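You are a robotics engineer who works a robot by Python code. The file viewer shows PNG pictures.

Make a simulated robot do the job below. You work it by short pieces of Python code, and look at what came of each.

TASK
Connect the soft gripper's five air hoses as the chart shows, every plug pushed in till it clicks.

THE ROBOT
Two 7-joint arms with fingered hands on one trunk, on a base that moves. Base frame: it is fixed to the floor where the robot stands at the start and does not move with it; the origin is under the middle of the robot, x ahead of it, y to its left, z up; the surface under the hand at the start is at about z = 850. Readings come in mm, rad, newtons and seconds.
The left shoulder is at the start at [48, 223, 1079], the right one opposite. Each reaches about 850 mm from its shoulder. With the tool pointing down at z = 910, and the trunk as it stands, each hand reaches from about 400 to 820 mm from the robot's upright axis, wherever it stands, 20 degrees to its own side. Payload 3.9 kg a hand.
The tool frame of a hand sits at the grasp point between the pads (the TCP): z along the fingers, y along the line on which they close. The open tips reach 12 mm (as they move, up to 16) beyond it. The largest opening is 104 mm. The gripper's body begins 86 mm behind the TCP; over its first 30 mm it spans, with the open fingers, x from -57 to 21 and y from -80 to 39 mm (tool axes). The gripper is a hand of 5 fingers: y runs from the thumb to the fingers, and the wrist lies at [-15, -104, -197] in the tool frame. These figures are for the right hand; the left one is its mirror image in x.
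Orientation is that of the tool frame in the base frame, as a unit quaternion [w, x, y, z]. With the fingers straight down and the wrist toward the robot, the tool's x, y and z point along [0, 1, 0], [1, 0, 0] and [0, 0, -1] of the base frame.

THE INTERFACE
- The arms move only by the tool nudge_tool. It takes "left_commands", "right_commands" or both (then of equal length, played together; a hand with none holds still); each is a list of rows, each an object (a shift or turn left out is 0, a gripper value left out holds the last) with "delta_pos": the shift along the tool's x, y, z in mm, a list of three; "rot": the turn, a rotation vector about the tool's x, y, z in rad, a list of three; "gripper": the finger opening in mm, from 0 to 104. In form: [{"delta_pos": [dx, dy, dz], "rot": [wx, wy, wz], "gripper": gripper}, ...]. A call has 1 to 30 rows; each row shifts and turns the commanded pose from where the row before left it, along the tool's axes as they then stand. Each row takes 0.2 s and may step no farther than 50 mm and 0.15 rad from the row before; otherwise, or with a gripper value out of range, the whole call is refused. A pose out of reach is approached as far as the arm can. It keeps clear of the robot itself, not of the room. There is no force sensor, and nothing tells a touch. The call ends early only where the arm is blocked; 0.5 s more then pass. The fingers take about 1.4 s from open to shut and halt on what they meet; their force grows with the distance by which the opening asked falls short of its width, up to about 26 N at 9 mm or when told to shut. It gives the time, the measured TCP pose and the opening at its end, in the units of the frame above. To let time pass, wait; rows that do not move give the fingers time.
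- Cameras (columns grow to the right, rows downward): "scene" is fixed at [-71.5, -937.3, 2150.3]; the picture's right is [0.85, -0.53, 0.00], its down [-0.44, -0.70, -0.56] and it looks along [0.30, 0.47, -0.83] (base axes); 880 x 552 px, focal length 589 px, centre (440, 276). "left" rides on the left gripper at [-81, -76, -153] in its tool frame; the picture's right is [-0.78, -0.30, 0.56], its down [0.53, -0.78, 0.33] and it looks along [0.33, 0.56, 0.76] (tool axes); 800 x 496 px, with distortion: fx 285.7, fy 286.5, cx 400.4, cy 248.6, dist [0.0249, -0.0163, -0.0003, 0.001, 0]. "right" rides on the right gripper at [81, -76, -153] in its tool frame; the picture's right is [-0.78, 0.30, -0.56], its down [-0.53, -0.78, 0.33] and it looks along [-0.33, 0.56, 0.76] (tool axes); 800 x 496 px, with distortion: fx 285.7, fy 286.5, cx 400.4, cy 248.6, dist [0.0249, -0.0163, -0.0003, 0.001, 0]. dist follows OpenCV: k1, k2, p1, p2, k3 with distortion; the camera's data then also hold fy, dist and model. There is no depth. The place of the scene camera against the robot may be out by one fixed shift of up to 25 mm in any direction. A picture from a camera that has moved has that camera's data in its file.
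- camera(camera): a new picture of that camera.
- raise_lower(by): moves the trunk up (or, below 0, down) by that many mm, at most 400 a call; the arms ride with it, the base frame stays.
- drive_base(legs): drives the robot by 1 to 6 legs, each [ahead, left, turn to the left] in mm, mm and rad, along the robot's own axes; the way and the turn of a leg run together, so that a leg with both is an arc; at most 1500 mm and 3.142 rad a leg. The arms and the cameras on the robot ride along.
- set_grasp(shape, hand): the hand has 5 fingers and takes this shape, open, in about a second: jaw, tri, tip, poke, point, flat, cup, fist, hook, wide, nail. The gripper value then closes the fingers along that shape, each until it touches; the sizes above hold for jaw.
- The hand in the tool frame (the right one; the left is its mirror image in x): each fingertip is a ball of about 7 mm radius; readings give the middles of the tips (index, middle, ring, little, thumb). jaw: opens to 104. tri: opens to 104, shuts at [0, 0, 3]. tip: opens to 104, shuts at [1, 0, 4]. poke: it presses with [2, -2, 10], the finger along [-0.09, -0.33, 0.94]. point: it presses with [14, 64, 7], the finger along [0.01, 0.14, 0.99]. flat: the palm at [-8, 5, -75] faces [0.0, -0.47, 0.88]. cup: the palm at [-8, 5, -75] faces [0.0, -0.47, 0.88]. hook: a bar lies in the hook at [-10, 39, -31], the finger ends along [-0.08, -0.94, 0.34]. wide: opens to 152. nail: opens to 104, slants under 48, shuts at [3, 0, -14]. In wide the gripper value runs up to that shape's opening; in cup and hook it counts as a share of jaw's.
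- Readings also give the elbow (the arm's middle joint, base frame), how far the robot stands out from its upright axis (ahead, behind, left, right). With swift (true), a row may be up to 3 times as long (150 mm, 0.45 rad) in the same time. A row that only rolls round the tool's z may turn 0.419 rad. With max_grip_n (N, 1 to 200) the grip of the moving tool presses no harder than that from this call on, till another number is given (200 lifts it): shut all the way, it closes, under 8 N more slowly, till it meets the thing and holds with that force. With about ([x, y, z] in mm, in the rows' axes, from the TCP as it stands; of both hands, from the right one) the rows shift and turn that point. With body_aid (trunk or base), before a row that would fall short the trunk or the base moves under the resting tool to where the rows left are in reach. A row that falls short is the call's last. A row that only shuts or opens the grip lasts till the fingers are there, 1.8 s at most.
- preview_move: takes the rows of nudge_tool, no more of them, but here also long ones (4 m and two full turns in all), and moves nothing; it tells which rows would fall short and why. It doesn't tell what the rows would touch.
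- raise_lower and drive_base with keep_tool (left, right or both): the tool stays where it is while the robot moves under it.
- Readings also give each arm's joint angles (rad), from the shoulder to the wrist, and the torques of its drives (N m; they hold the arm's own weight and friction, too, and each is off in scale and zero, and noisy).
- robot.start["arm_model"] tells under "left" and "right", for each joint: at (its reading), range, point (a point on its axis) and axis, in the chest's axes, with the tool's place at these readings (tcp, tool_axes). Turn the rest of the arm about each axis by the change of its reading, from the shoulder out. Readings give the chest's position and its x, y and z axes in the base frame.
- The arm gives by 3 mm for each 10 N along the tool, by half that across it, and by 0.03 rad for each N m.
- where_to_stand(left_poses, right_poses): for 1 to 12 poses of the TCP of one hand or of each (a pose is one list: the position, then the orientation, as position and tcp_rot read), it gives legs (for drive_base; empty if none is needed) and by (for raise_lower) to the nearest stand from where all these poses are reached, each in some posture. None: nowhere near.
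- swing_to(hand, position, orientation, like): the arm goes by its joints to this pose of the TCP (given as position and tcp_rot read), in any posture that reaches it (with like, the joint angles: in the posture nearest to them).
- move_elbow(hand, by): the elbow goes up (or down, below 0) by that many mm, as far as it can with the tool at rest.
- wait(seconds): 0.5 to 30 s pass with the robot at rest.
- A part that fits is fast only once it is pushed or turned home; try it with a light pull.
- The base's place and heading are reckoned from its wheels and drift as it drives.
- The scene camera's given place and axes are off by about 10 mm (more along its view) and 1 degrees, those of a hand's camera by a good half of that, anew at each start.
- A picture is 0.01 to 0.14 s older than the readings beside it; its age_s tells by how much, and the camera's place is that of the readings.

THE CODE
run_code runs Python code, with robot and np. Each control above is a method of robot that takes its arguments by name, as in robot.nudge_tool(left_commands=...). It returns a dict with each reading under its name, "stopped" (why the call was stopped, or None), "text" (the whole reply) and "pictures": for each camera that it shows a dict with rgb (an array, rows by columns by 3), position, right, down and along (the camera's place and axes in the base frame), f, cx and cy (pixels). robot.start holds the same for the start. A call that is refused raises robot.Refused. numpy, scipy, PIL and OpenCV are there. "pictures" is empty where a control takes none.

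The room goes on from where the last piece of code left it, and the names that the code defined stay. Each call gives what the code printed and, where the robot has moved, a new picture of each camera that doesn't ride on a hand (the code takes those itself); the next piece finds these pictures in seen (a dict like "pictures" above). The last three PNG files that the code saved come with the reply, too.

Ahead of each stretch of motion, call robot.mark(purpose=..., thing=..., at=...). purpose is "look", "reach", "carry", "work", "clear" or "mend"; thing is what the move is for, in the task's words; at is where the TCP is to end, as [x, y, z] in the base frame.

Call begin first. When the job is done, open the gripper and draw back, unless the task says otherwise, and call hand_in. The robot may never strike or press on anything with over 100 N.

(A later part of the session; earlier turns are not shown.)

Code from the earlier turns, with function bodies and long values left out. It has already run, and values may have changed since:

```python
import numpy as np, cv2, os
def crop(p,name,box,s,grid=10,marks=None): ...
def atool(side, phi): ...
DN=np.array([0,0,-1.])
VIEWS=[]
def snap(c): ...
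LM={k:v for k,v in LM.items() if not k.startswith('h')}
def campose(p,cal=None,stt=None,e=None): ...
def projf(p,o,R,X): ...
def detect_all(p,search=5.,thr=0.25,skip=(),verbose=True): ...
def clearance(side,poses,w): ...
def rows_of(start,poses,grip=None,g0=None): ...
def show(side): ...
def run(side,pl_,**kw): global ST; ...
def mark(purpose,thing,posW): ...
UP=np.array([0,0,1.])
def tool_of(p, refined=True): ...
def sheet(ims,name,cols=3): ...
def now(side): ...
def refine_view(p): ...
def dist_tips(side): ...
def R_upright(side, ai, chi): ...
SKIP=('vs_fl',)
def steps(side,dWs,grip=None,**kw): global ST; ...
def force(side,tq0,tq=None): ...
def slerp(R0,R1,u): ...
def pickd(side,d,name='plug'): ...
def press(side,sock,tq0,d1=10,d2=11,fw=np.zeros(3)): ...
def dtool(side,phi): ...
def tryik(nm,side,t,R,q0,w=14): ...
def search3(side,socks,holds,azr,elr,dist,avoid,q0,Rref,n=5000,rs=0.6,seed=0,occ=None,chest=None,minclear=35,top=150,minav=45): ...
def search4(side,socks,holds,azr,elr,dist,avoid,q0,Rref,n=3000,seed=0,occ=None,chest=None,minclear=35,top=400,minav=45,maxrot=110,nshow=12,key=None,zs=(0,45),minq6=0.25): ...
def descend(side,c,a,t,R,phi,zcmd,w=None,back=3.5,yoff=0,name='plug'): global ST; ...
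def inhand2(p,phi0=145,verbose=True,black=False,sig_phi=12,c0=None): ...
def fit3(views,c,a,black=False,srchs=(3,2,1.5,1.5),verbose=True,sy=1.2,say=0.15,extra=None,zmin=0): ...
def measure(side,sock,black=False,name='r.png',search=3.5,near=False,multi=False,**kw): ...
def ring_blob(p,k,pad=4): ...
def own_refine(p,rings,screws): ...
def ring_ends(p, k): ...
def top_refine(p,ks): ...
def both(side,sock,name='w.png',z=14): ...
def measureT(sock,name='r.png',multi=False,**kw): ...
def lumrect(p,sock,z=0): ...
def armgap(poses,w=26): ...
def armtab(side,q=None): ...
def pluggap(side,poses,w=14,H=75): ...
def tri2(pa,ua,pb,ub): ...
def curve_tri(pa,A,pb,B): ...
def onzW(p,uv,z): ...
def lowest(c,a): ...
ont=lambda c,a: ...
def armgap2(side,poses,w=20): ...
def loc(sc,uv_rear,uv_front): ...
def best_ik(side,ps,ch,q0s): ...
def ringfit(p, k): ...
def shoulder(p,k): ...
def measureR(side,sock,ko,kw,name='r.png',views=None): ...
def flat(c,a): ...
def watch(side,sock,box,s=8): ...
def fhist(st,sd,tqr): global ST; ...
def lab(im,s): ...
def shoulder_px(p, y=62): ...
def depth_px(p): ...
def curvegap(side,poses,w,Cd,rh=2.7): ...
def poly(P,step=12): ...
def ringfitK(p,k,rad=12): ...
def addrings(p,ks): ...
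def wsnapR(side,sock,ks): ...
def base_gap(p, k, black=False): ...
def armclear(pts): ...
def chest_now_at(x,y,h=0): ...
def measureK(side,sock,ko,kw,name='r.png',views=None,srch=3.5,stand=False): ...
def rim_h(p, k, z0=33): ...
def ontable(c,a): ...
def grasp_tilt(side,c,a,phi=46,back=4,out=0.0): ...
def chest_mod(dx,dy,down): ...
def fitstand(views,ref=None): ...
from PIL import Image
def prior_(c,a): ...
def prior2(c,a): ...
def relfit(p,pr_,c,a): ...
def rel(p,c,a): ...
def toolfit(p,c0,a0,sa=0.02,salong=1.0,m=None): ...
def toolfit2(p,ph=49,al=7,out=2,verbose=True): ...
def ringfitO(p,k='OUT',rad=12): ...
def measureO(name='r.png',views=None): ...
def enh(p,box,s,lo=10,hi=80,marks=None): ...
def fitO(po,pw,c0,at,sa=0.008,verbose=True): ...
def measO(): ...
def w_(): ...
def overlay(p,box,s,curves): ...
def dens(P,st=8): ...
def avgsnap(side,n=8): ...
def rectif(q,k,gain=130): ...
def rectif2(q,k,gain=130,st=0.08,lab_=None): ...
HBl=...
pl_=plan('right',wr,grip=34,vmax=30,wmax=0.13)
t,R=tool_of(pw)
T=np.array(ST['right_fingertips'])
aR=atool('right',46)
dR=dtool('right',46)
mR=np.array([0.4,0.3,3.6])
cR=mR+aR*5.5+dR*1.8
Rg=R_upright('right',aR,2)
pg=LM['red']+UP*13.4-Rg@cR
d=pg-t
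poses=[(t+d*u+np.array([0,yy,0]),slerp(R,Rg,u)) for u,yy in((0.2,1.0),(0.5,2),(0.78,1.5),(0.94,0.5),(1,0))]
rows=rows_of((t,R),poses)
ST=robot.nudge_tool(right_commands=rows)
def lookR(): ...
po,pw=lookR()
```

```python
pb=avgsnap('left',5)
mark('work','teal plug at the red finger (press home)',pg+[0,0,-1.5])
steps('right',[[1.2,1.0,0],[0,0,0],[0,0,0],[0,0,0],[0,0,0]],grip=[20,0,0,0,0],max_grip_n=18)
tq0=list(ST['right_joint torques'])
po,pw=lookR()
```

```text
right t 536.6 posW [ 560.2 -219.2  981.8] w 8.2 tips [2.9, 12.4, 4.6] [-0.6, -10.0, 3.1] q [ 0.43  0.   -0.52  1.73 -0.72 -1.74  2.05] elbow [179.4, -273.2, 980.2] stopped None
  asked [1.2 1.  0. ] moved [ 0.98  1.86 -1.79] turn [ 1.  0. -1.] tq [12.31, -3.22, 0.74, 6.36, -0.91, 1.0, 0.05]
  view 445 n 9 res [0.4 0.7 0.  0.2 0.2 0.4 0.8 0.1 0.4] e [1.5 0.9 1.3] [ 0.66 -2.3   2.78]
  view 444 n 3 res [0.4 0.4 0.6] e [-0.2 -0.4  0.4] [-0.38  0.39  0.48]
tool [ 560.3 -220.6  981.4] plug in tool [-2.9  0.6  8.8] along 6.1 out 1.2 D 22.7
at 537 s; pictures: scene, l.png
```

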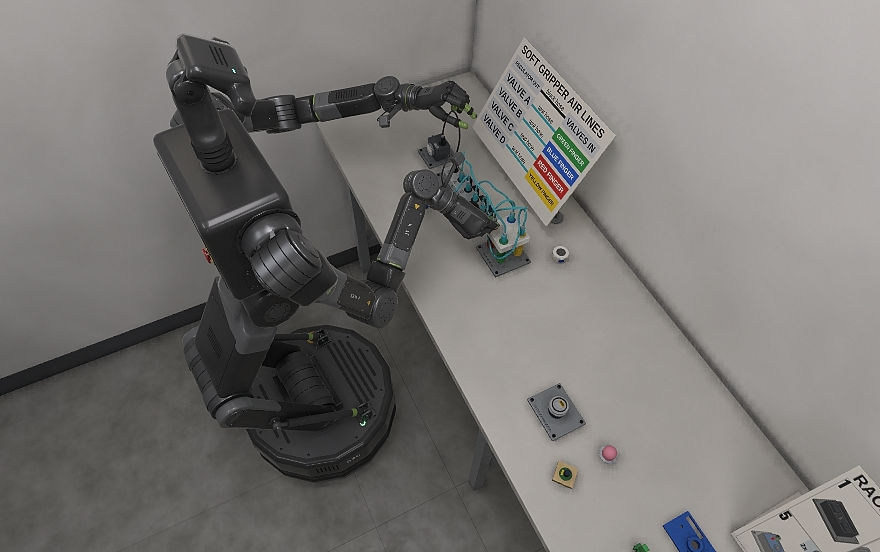

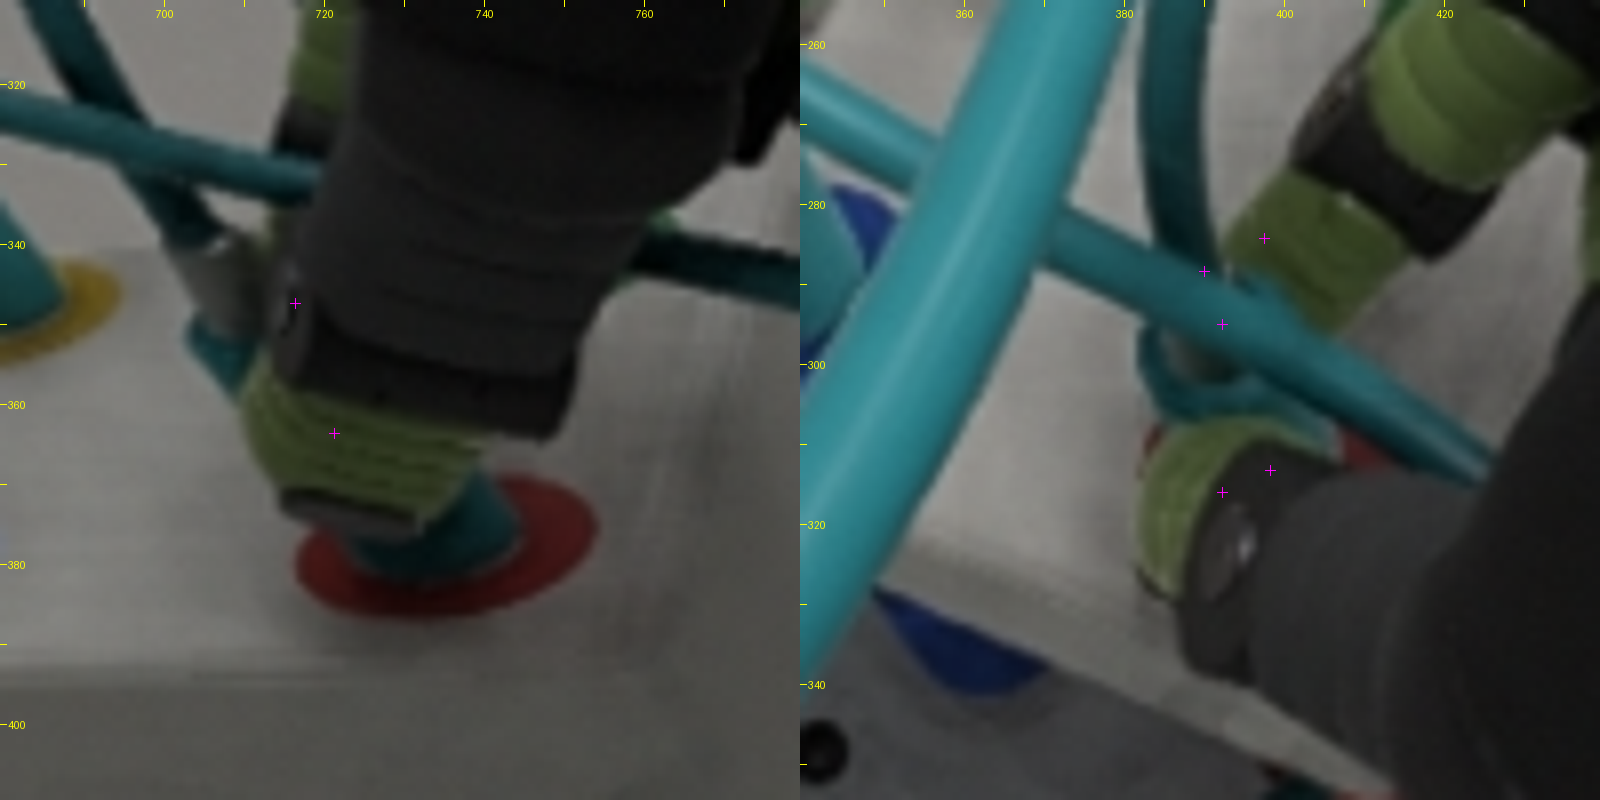

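```python
steps('right',[[0,0,-4.5],[-0.3,0,-4.5],[-0.3,0,-3],[-0.1,0,-1.5]],max_grip_n=22);print(force('right',tq0))
po,pw=lookR()
```

```text
right t 537.9 posW [ 558.9 -219.8  977.9] w 6.5 tips [0.5, 12.5, 4.2] [1.8, -9.2, 2.4] q [ 0.42  0.   -0.52  1.73 -0.73 -1.71  2.08] elbow [176.8, -274.0, 979.3] stopped None
  asked [ -0.7   0.  -13.5] moved [-0.45 -1.24 -4.19] turn [  1. -20.   2.] tq [3.74, -2.16, 0.12, 0.98, 1.41, -0.59, -0.41]
(array([ 0.7,  0.1, 15.6]), 15.8)
  view 447 n 9 res [0.5 0.6 0.2 0.1 0.5 0.3 0.5 0.5 0.4] e [1.7 2.5 1.8] [ 1.26 -1.7   1.65]
  view 446 n 3 res [0.5 0.6 1.1] e [ 0.4  1.7 -0.7] [ 0.09 -0.09  0.14]
tool [ 558.6 -221.1  977.6] plug in tool [0.8 0.2 7.3] along 2.3 out 2.9 D 21.8
at 538 s; pictures: scene, l.png
```

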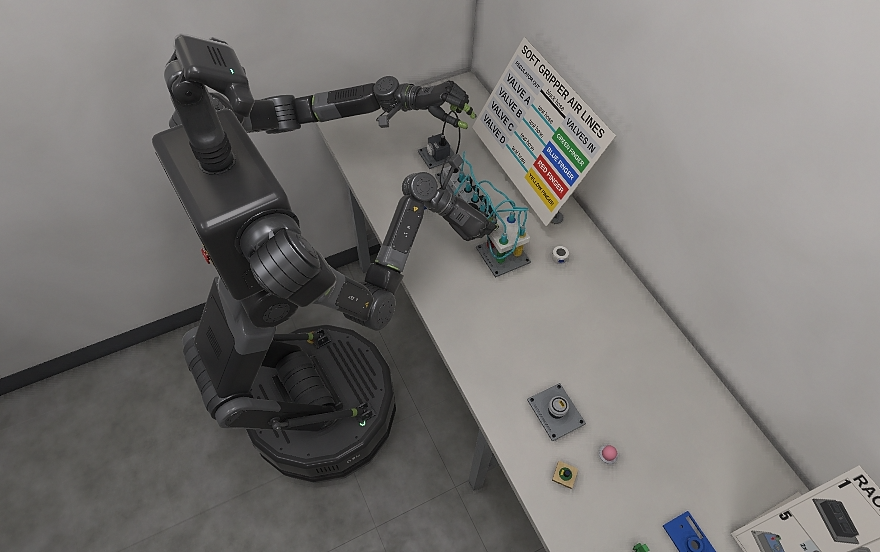

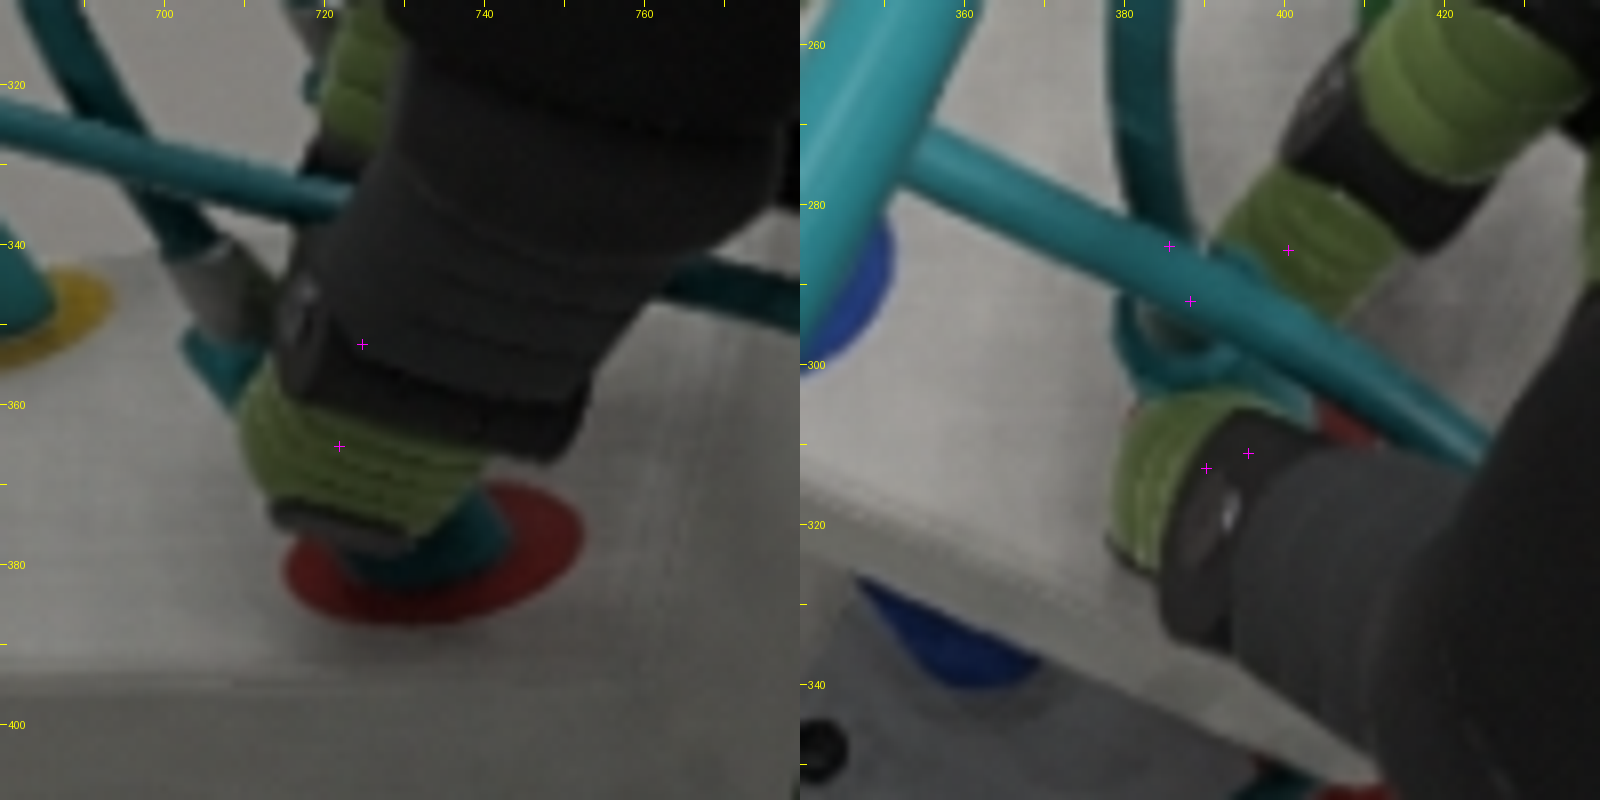

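```python
pb['e']=VIEWS[441]['e'].copy()
sheet([rectif2(VIEWS[i],'red',gain=90,st=0.06) for i in(435,439,444,446)],'l.png',cols=4)
```

```text
at 538 s; pictures: l.png
```

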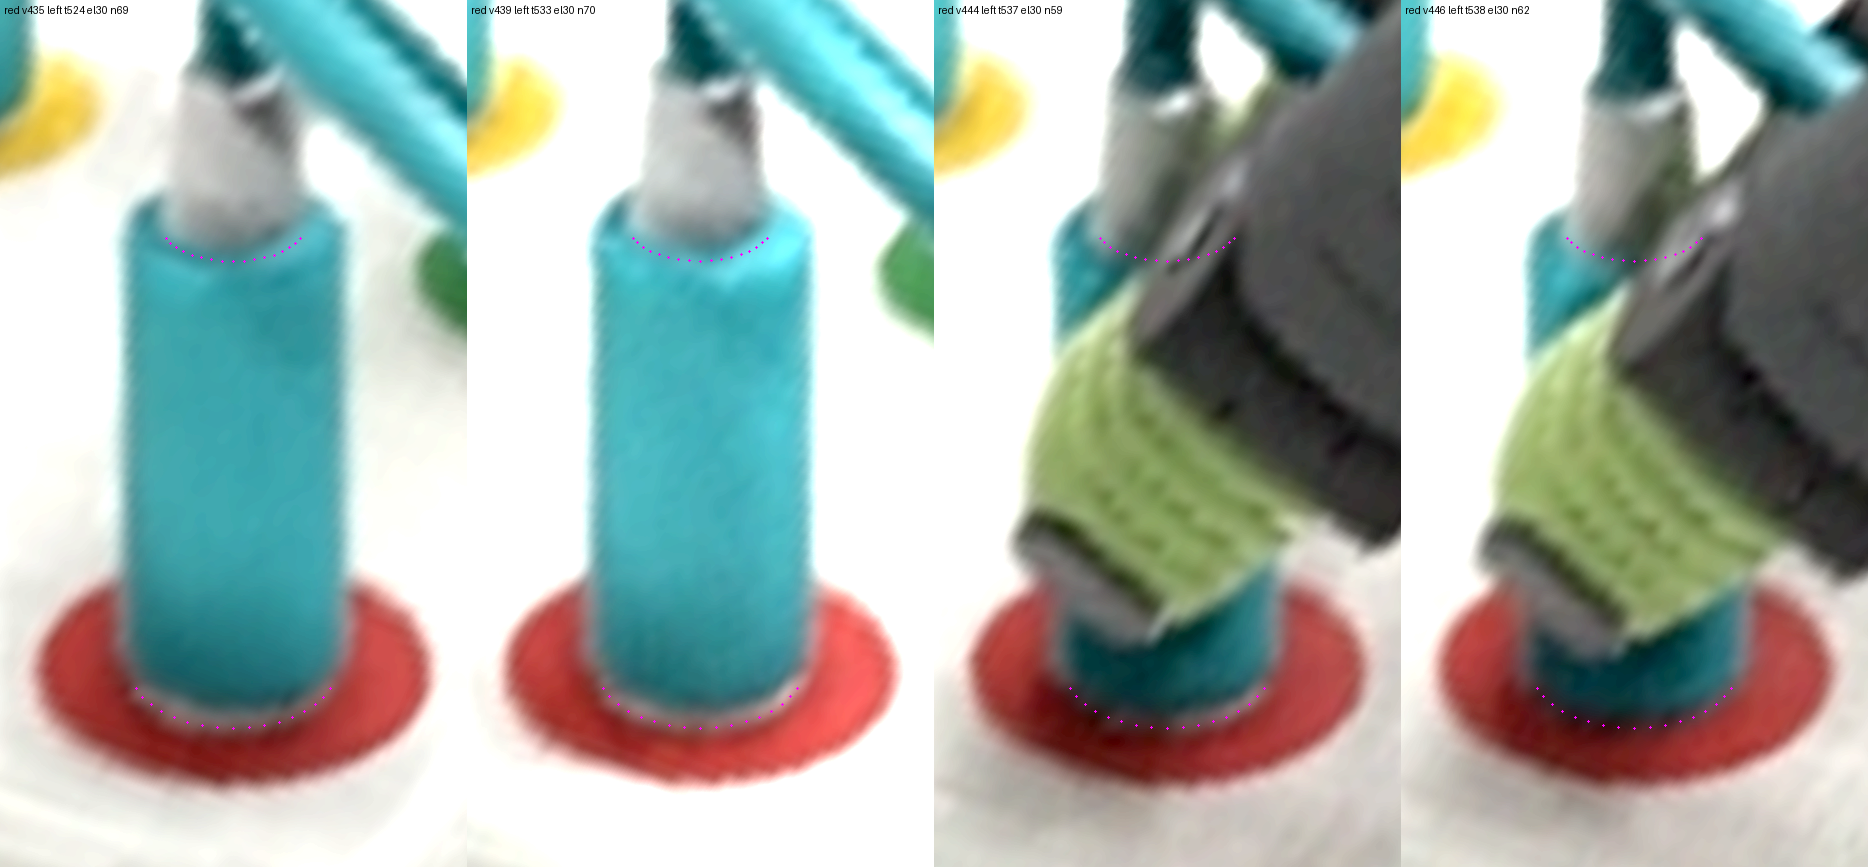

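```python
mark('clear','teal plug at the red finger',np.array([505,-221,1045.]))
steps('right',[[0.4,0,6],[0.3,0,5],[0,0,0],[0,0,0],[-6,1.5,7],[-13,0.5,14],[-17,-1,20],[-18,-1,24]],grip=[0,0,14,28,34,34,34,34])
pa2=avgsnap('left',8);pa2['e']=VIEWS[441]['e'].copy();pa2['obs']={};addrings(pa2,['red','blue','yellow'])
pw=avgsnap('right',8);pw['e']=VIEWS[440]['e'].copy();detect_all(pw,4,skip=SKIP,verbose=False);refine_view(pw)
sheet([rectif2(pa2,k,gain=120,st=0.06) for k in('blue','yellow','red','green')],'l.png',cols=4)
Image.fromarray(pw['rgb']).resize((1600,992),Image.LANCZOS).save('r.png')
for k in('blue','yellow','red','green'): print(k,base_gap(pa2,k),shoulder(pa2,k))
```

```text
right t 540.8 posW [ 507.1 -219.7 1044. ] w 33.5 tips [0.6, 23.9, 3.7] [0.3, -25.2, 2.4] q [ 0.43  0.01 -0.56  2.   -0.76 -1.96  1.9 ] elbow [177.7, -276.7, 980.1] stopped None
  asked [-53.3   0.   76. ] moved [-51.46  -0.14  66.97] turn [ 0. 18.  1.] tq [10.67, -3.2, 1.13, 4.85, -0.65, 0.71, -0.01]
  view 448 n 3 res [0.9 0.3 0.9] e [ 1.2  1.1 -0.2] [0.07 0.21 0.24]
  view 449 n 9 res [0.4 0.7 0.7 0.5 0.4 0.5 0.7 0.7 0.1] e [0.3 2.1 2.4] [ 1.25 -0.82  1.81]
blue (1.4, 19) (np.float64(24.54), 27)
yellow (2.3, 19) (np.float64(24.74), 21)
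red (1.7, 19) (np.float64(24.38), 25)
green (0.6, 16) (np.float64(24.08), 21)
at 541 s; pictures: scene, l.png, r.png
```

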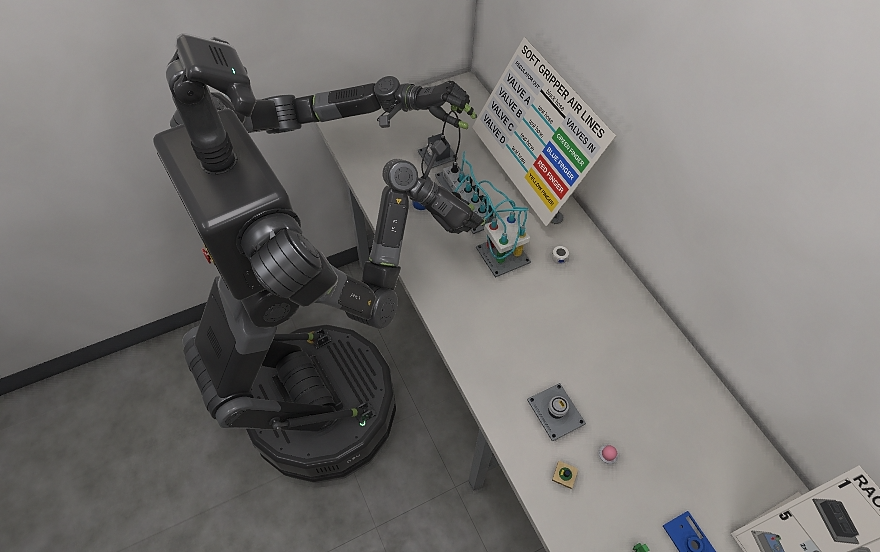

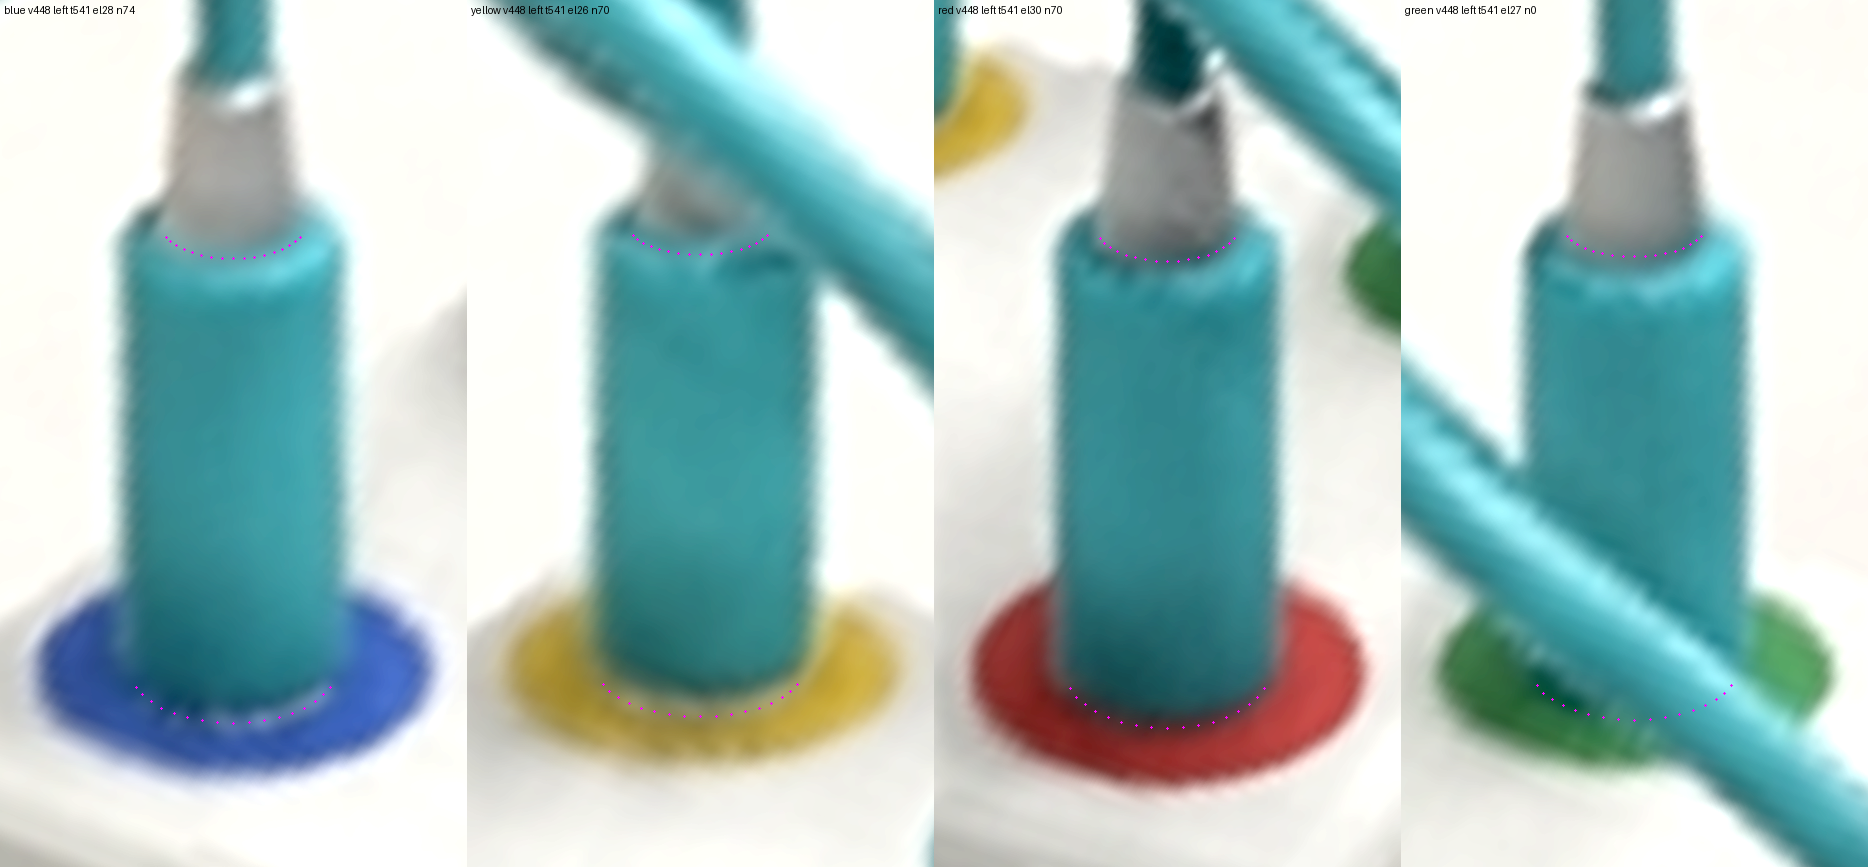

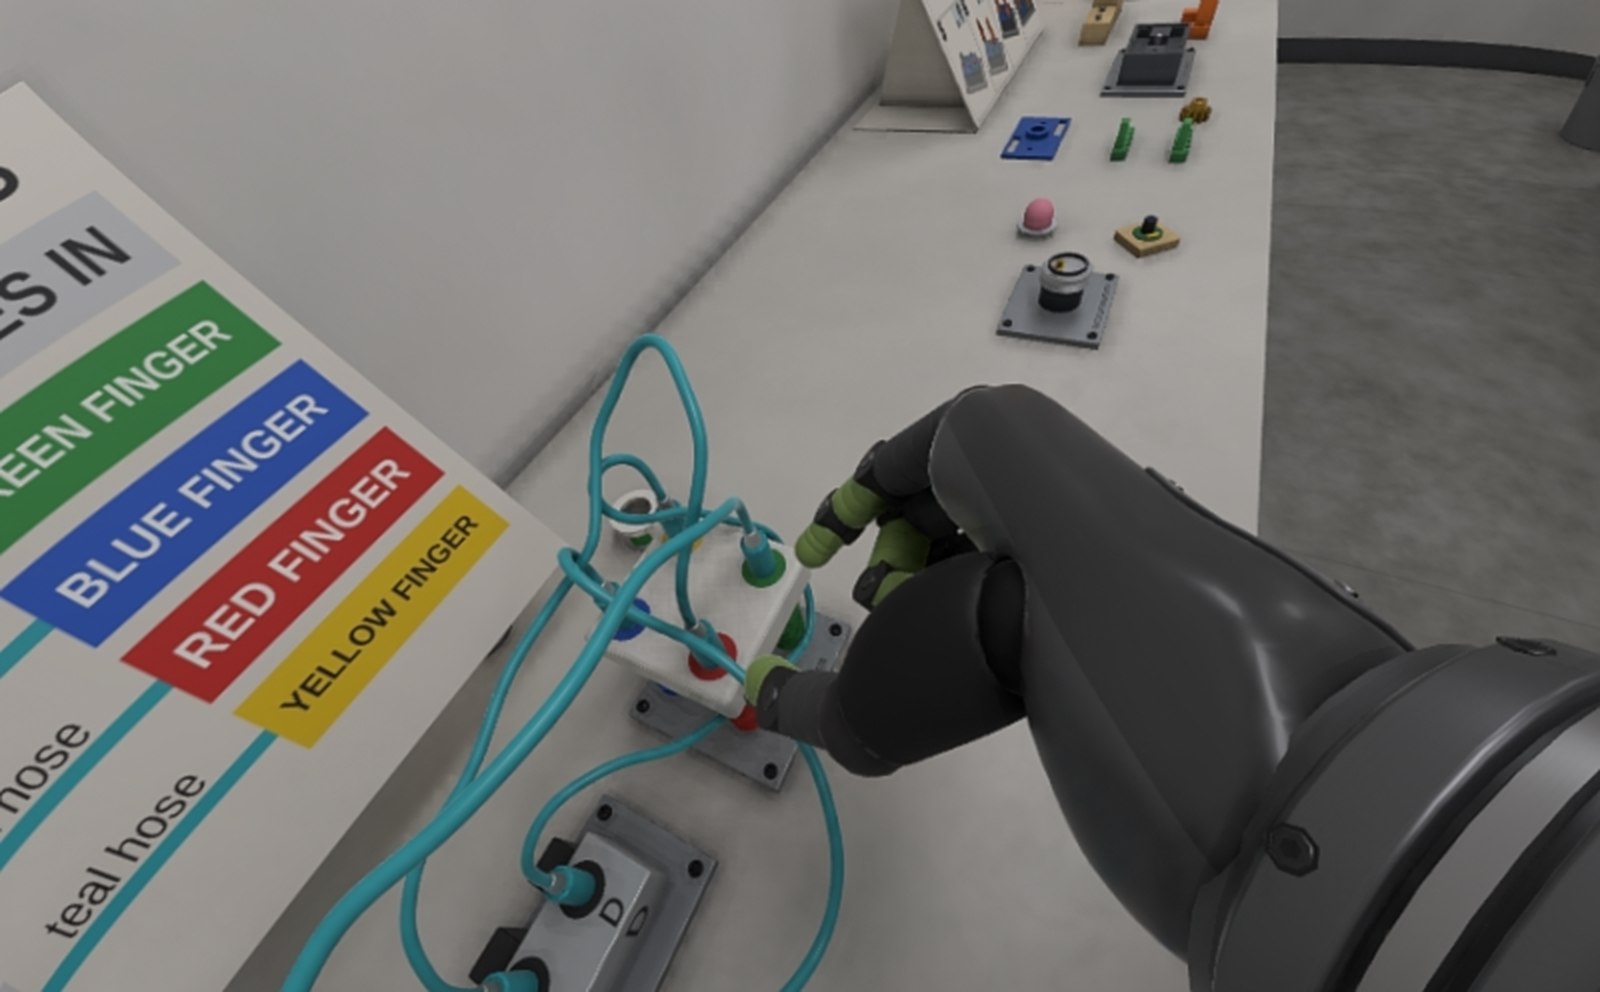

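```python
sheet([rectif2(VIEWS[430],k,gain=150,st=0.07) for k in('OUT','IN','A','B','C','D')],'l.png',cols=3)
ps=avgsnap('scene',6)
crop(ps,'s.png',(410,100,590,290),7,grid=0)
crop(pa2,'r.png',(460,200,800,496),4.5,grid=0)
```

```text
at 541 s; pictures: l.png, s.png, r.png
```

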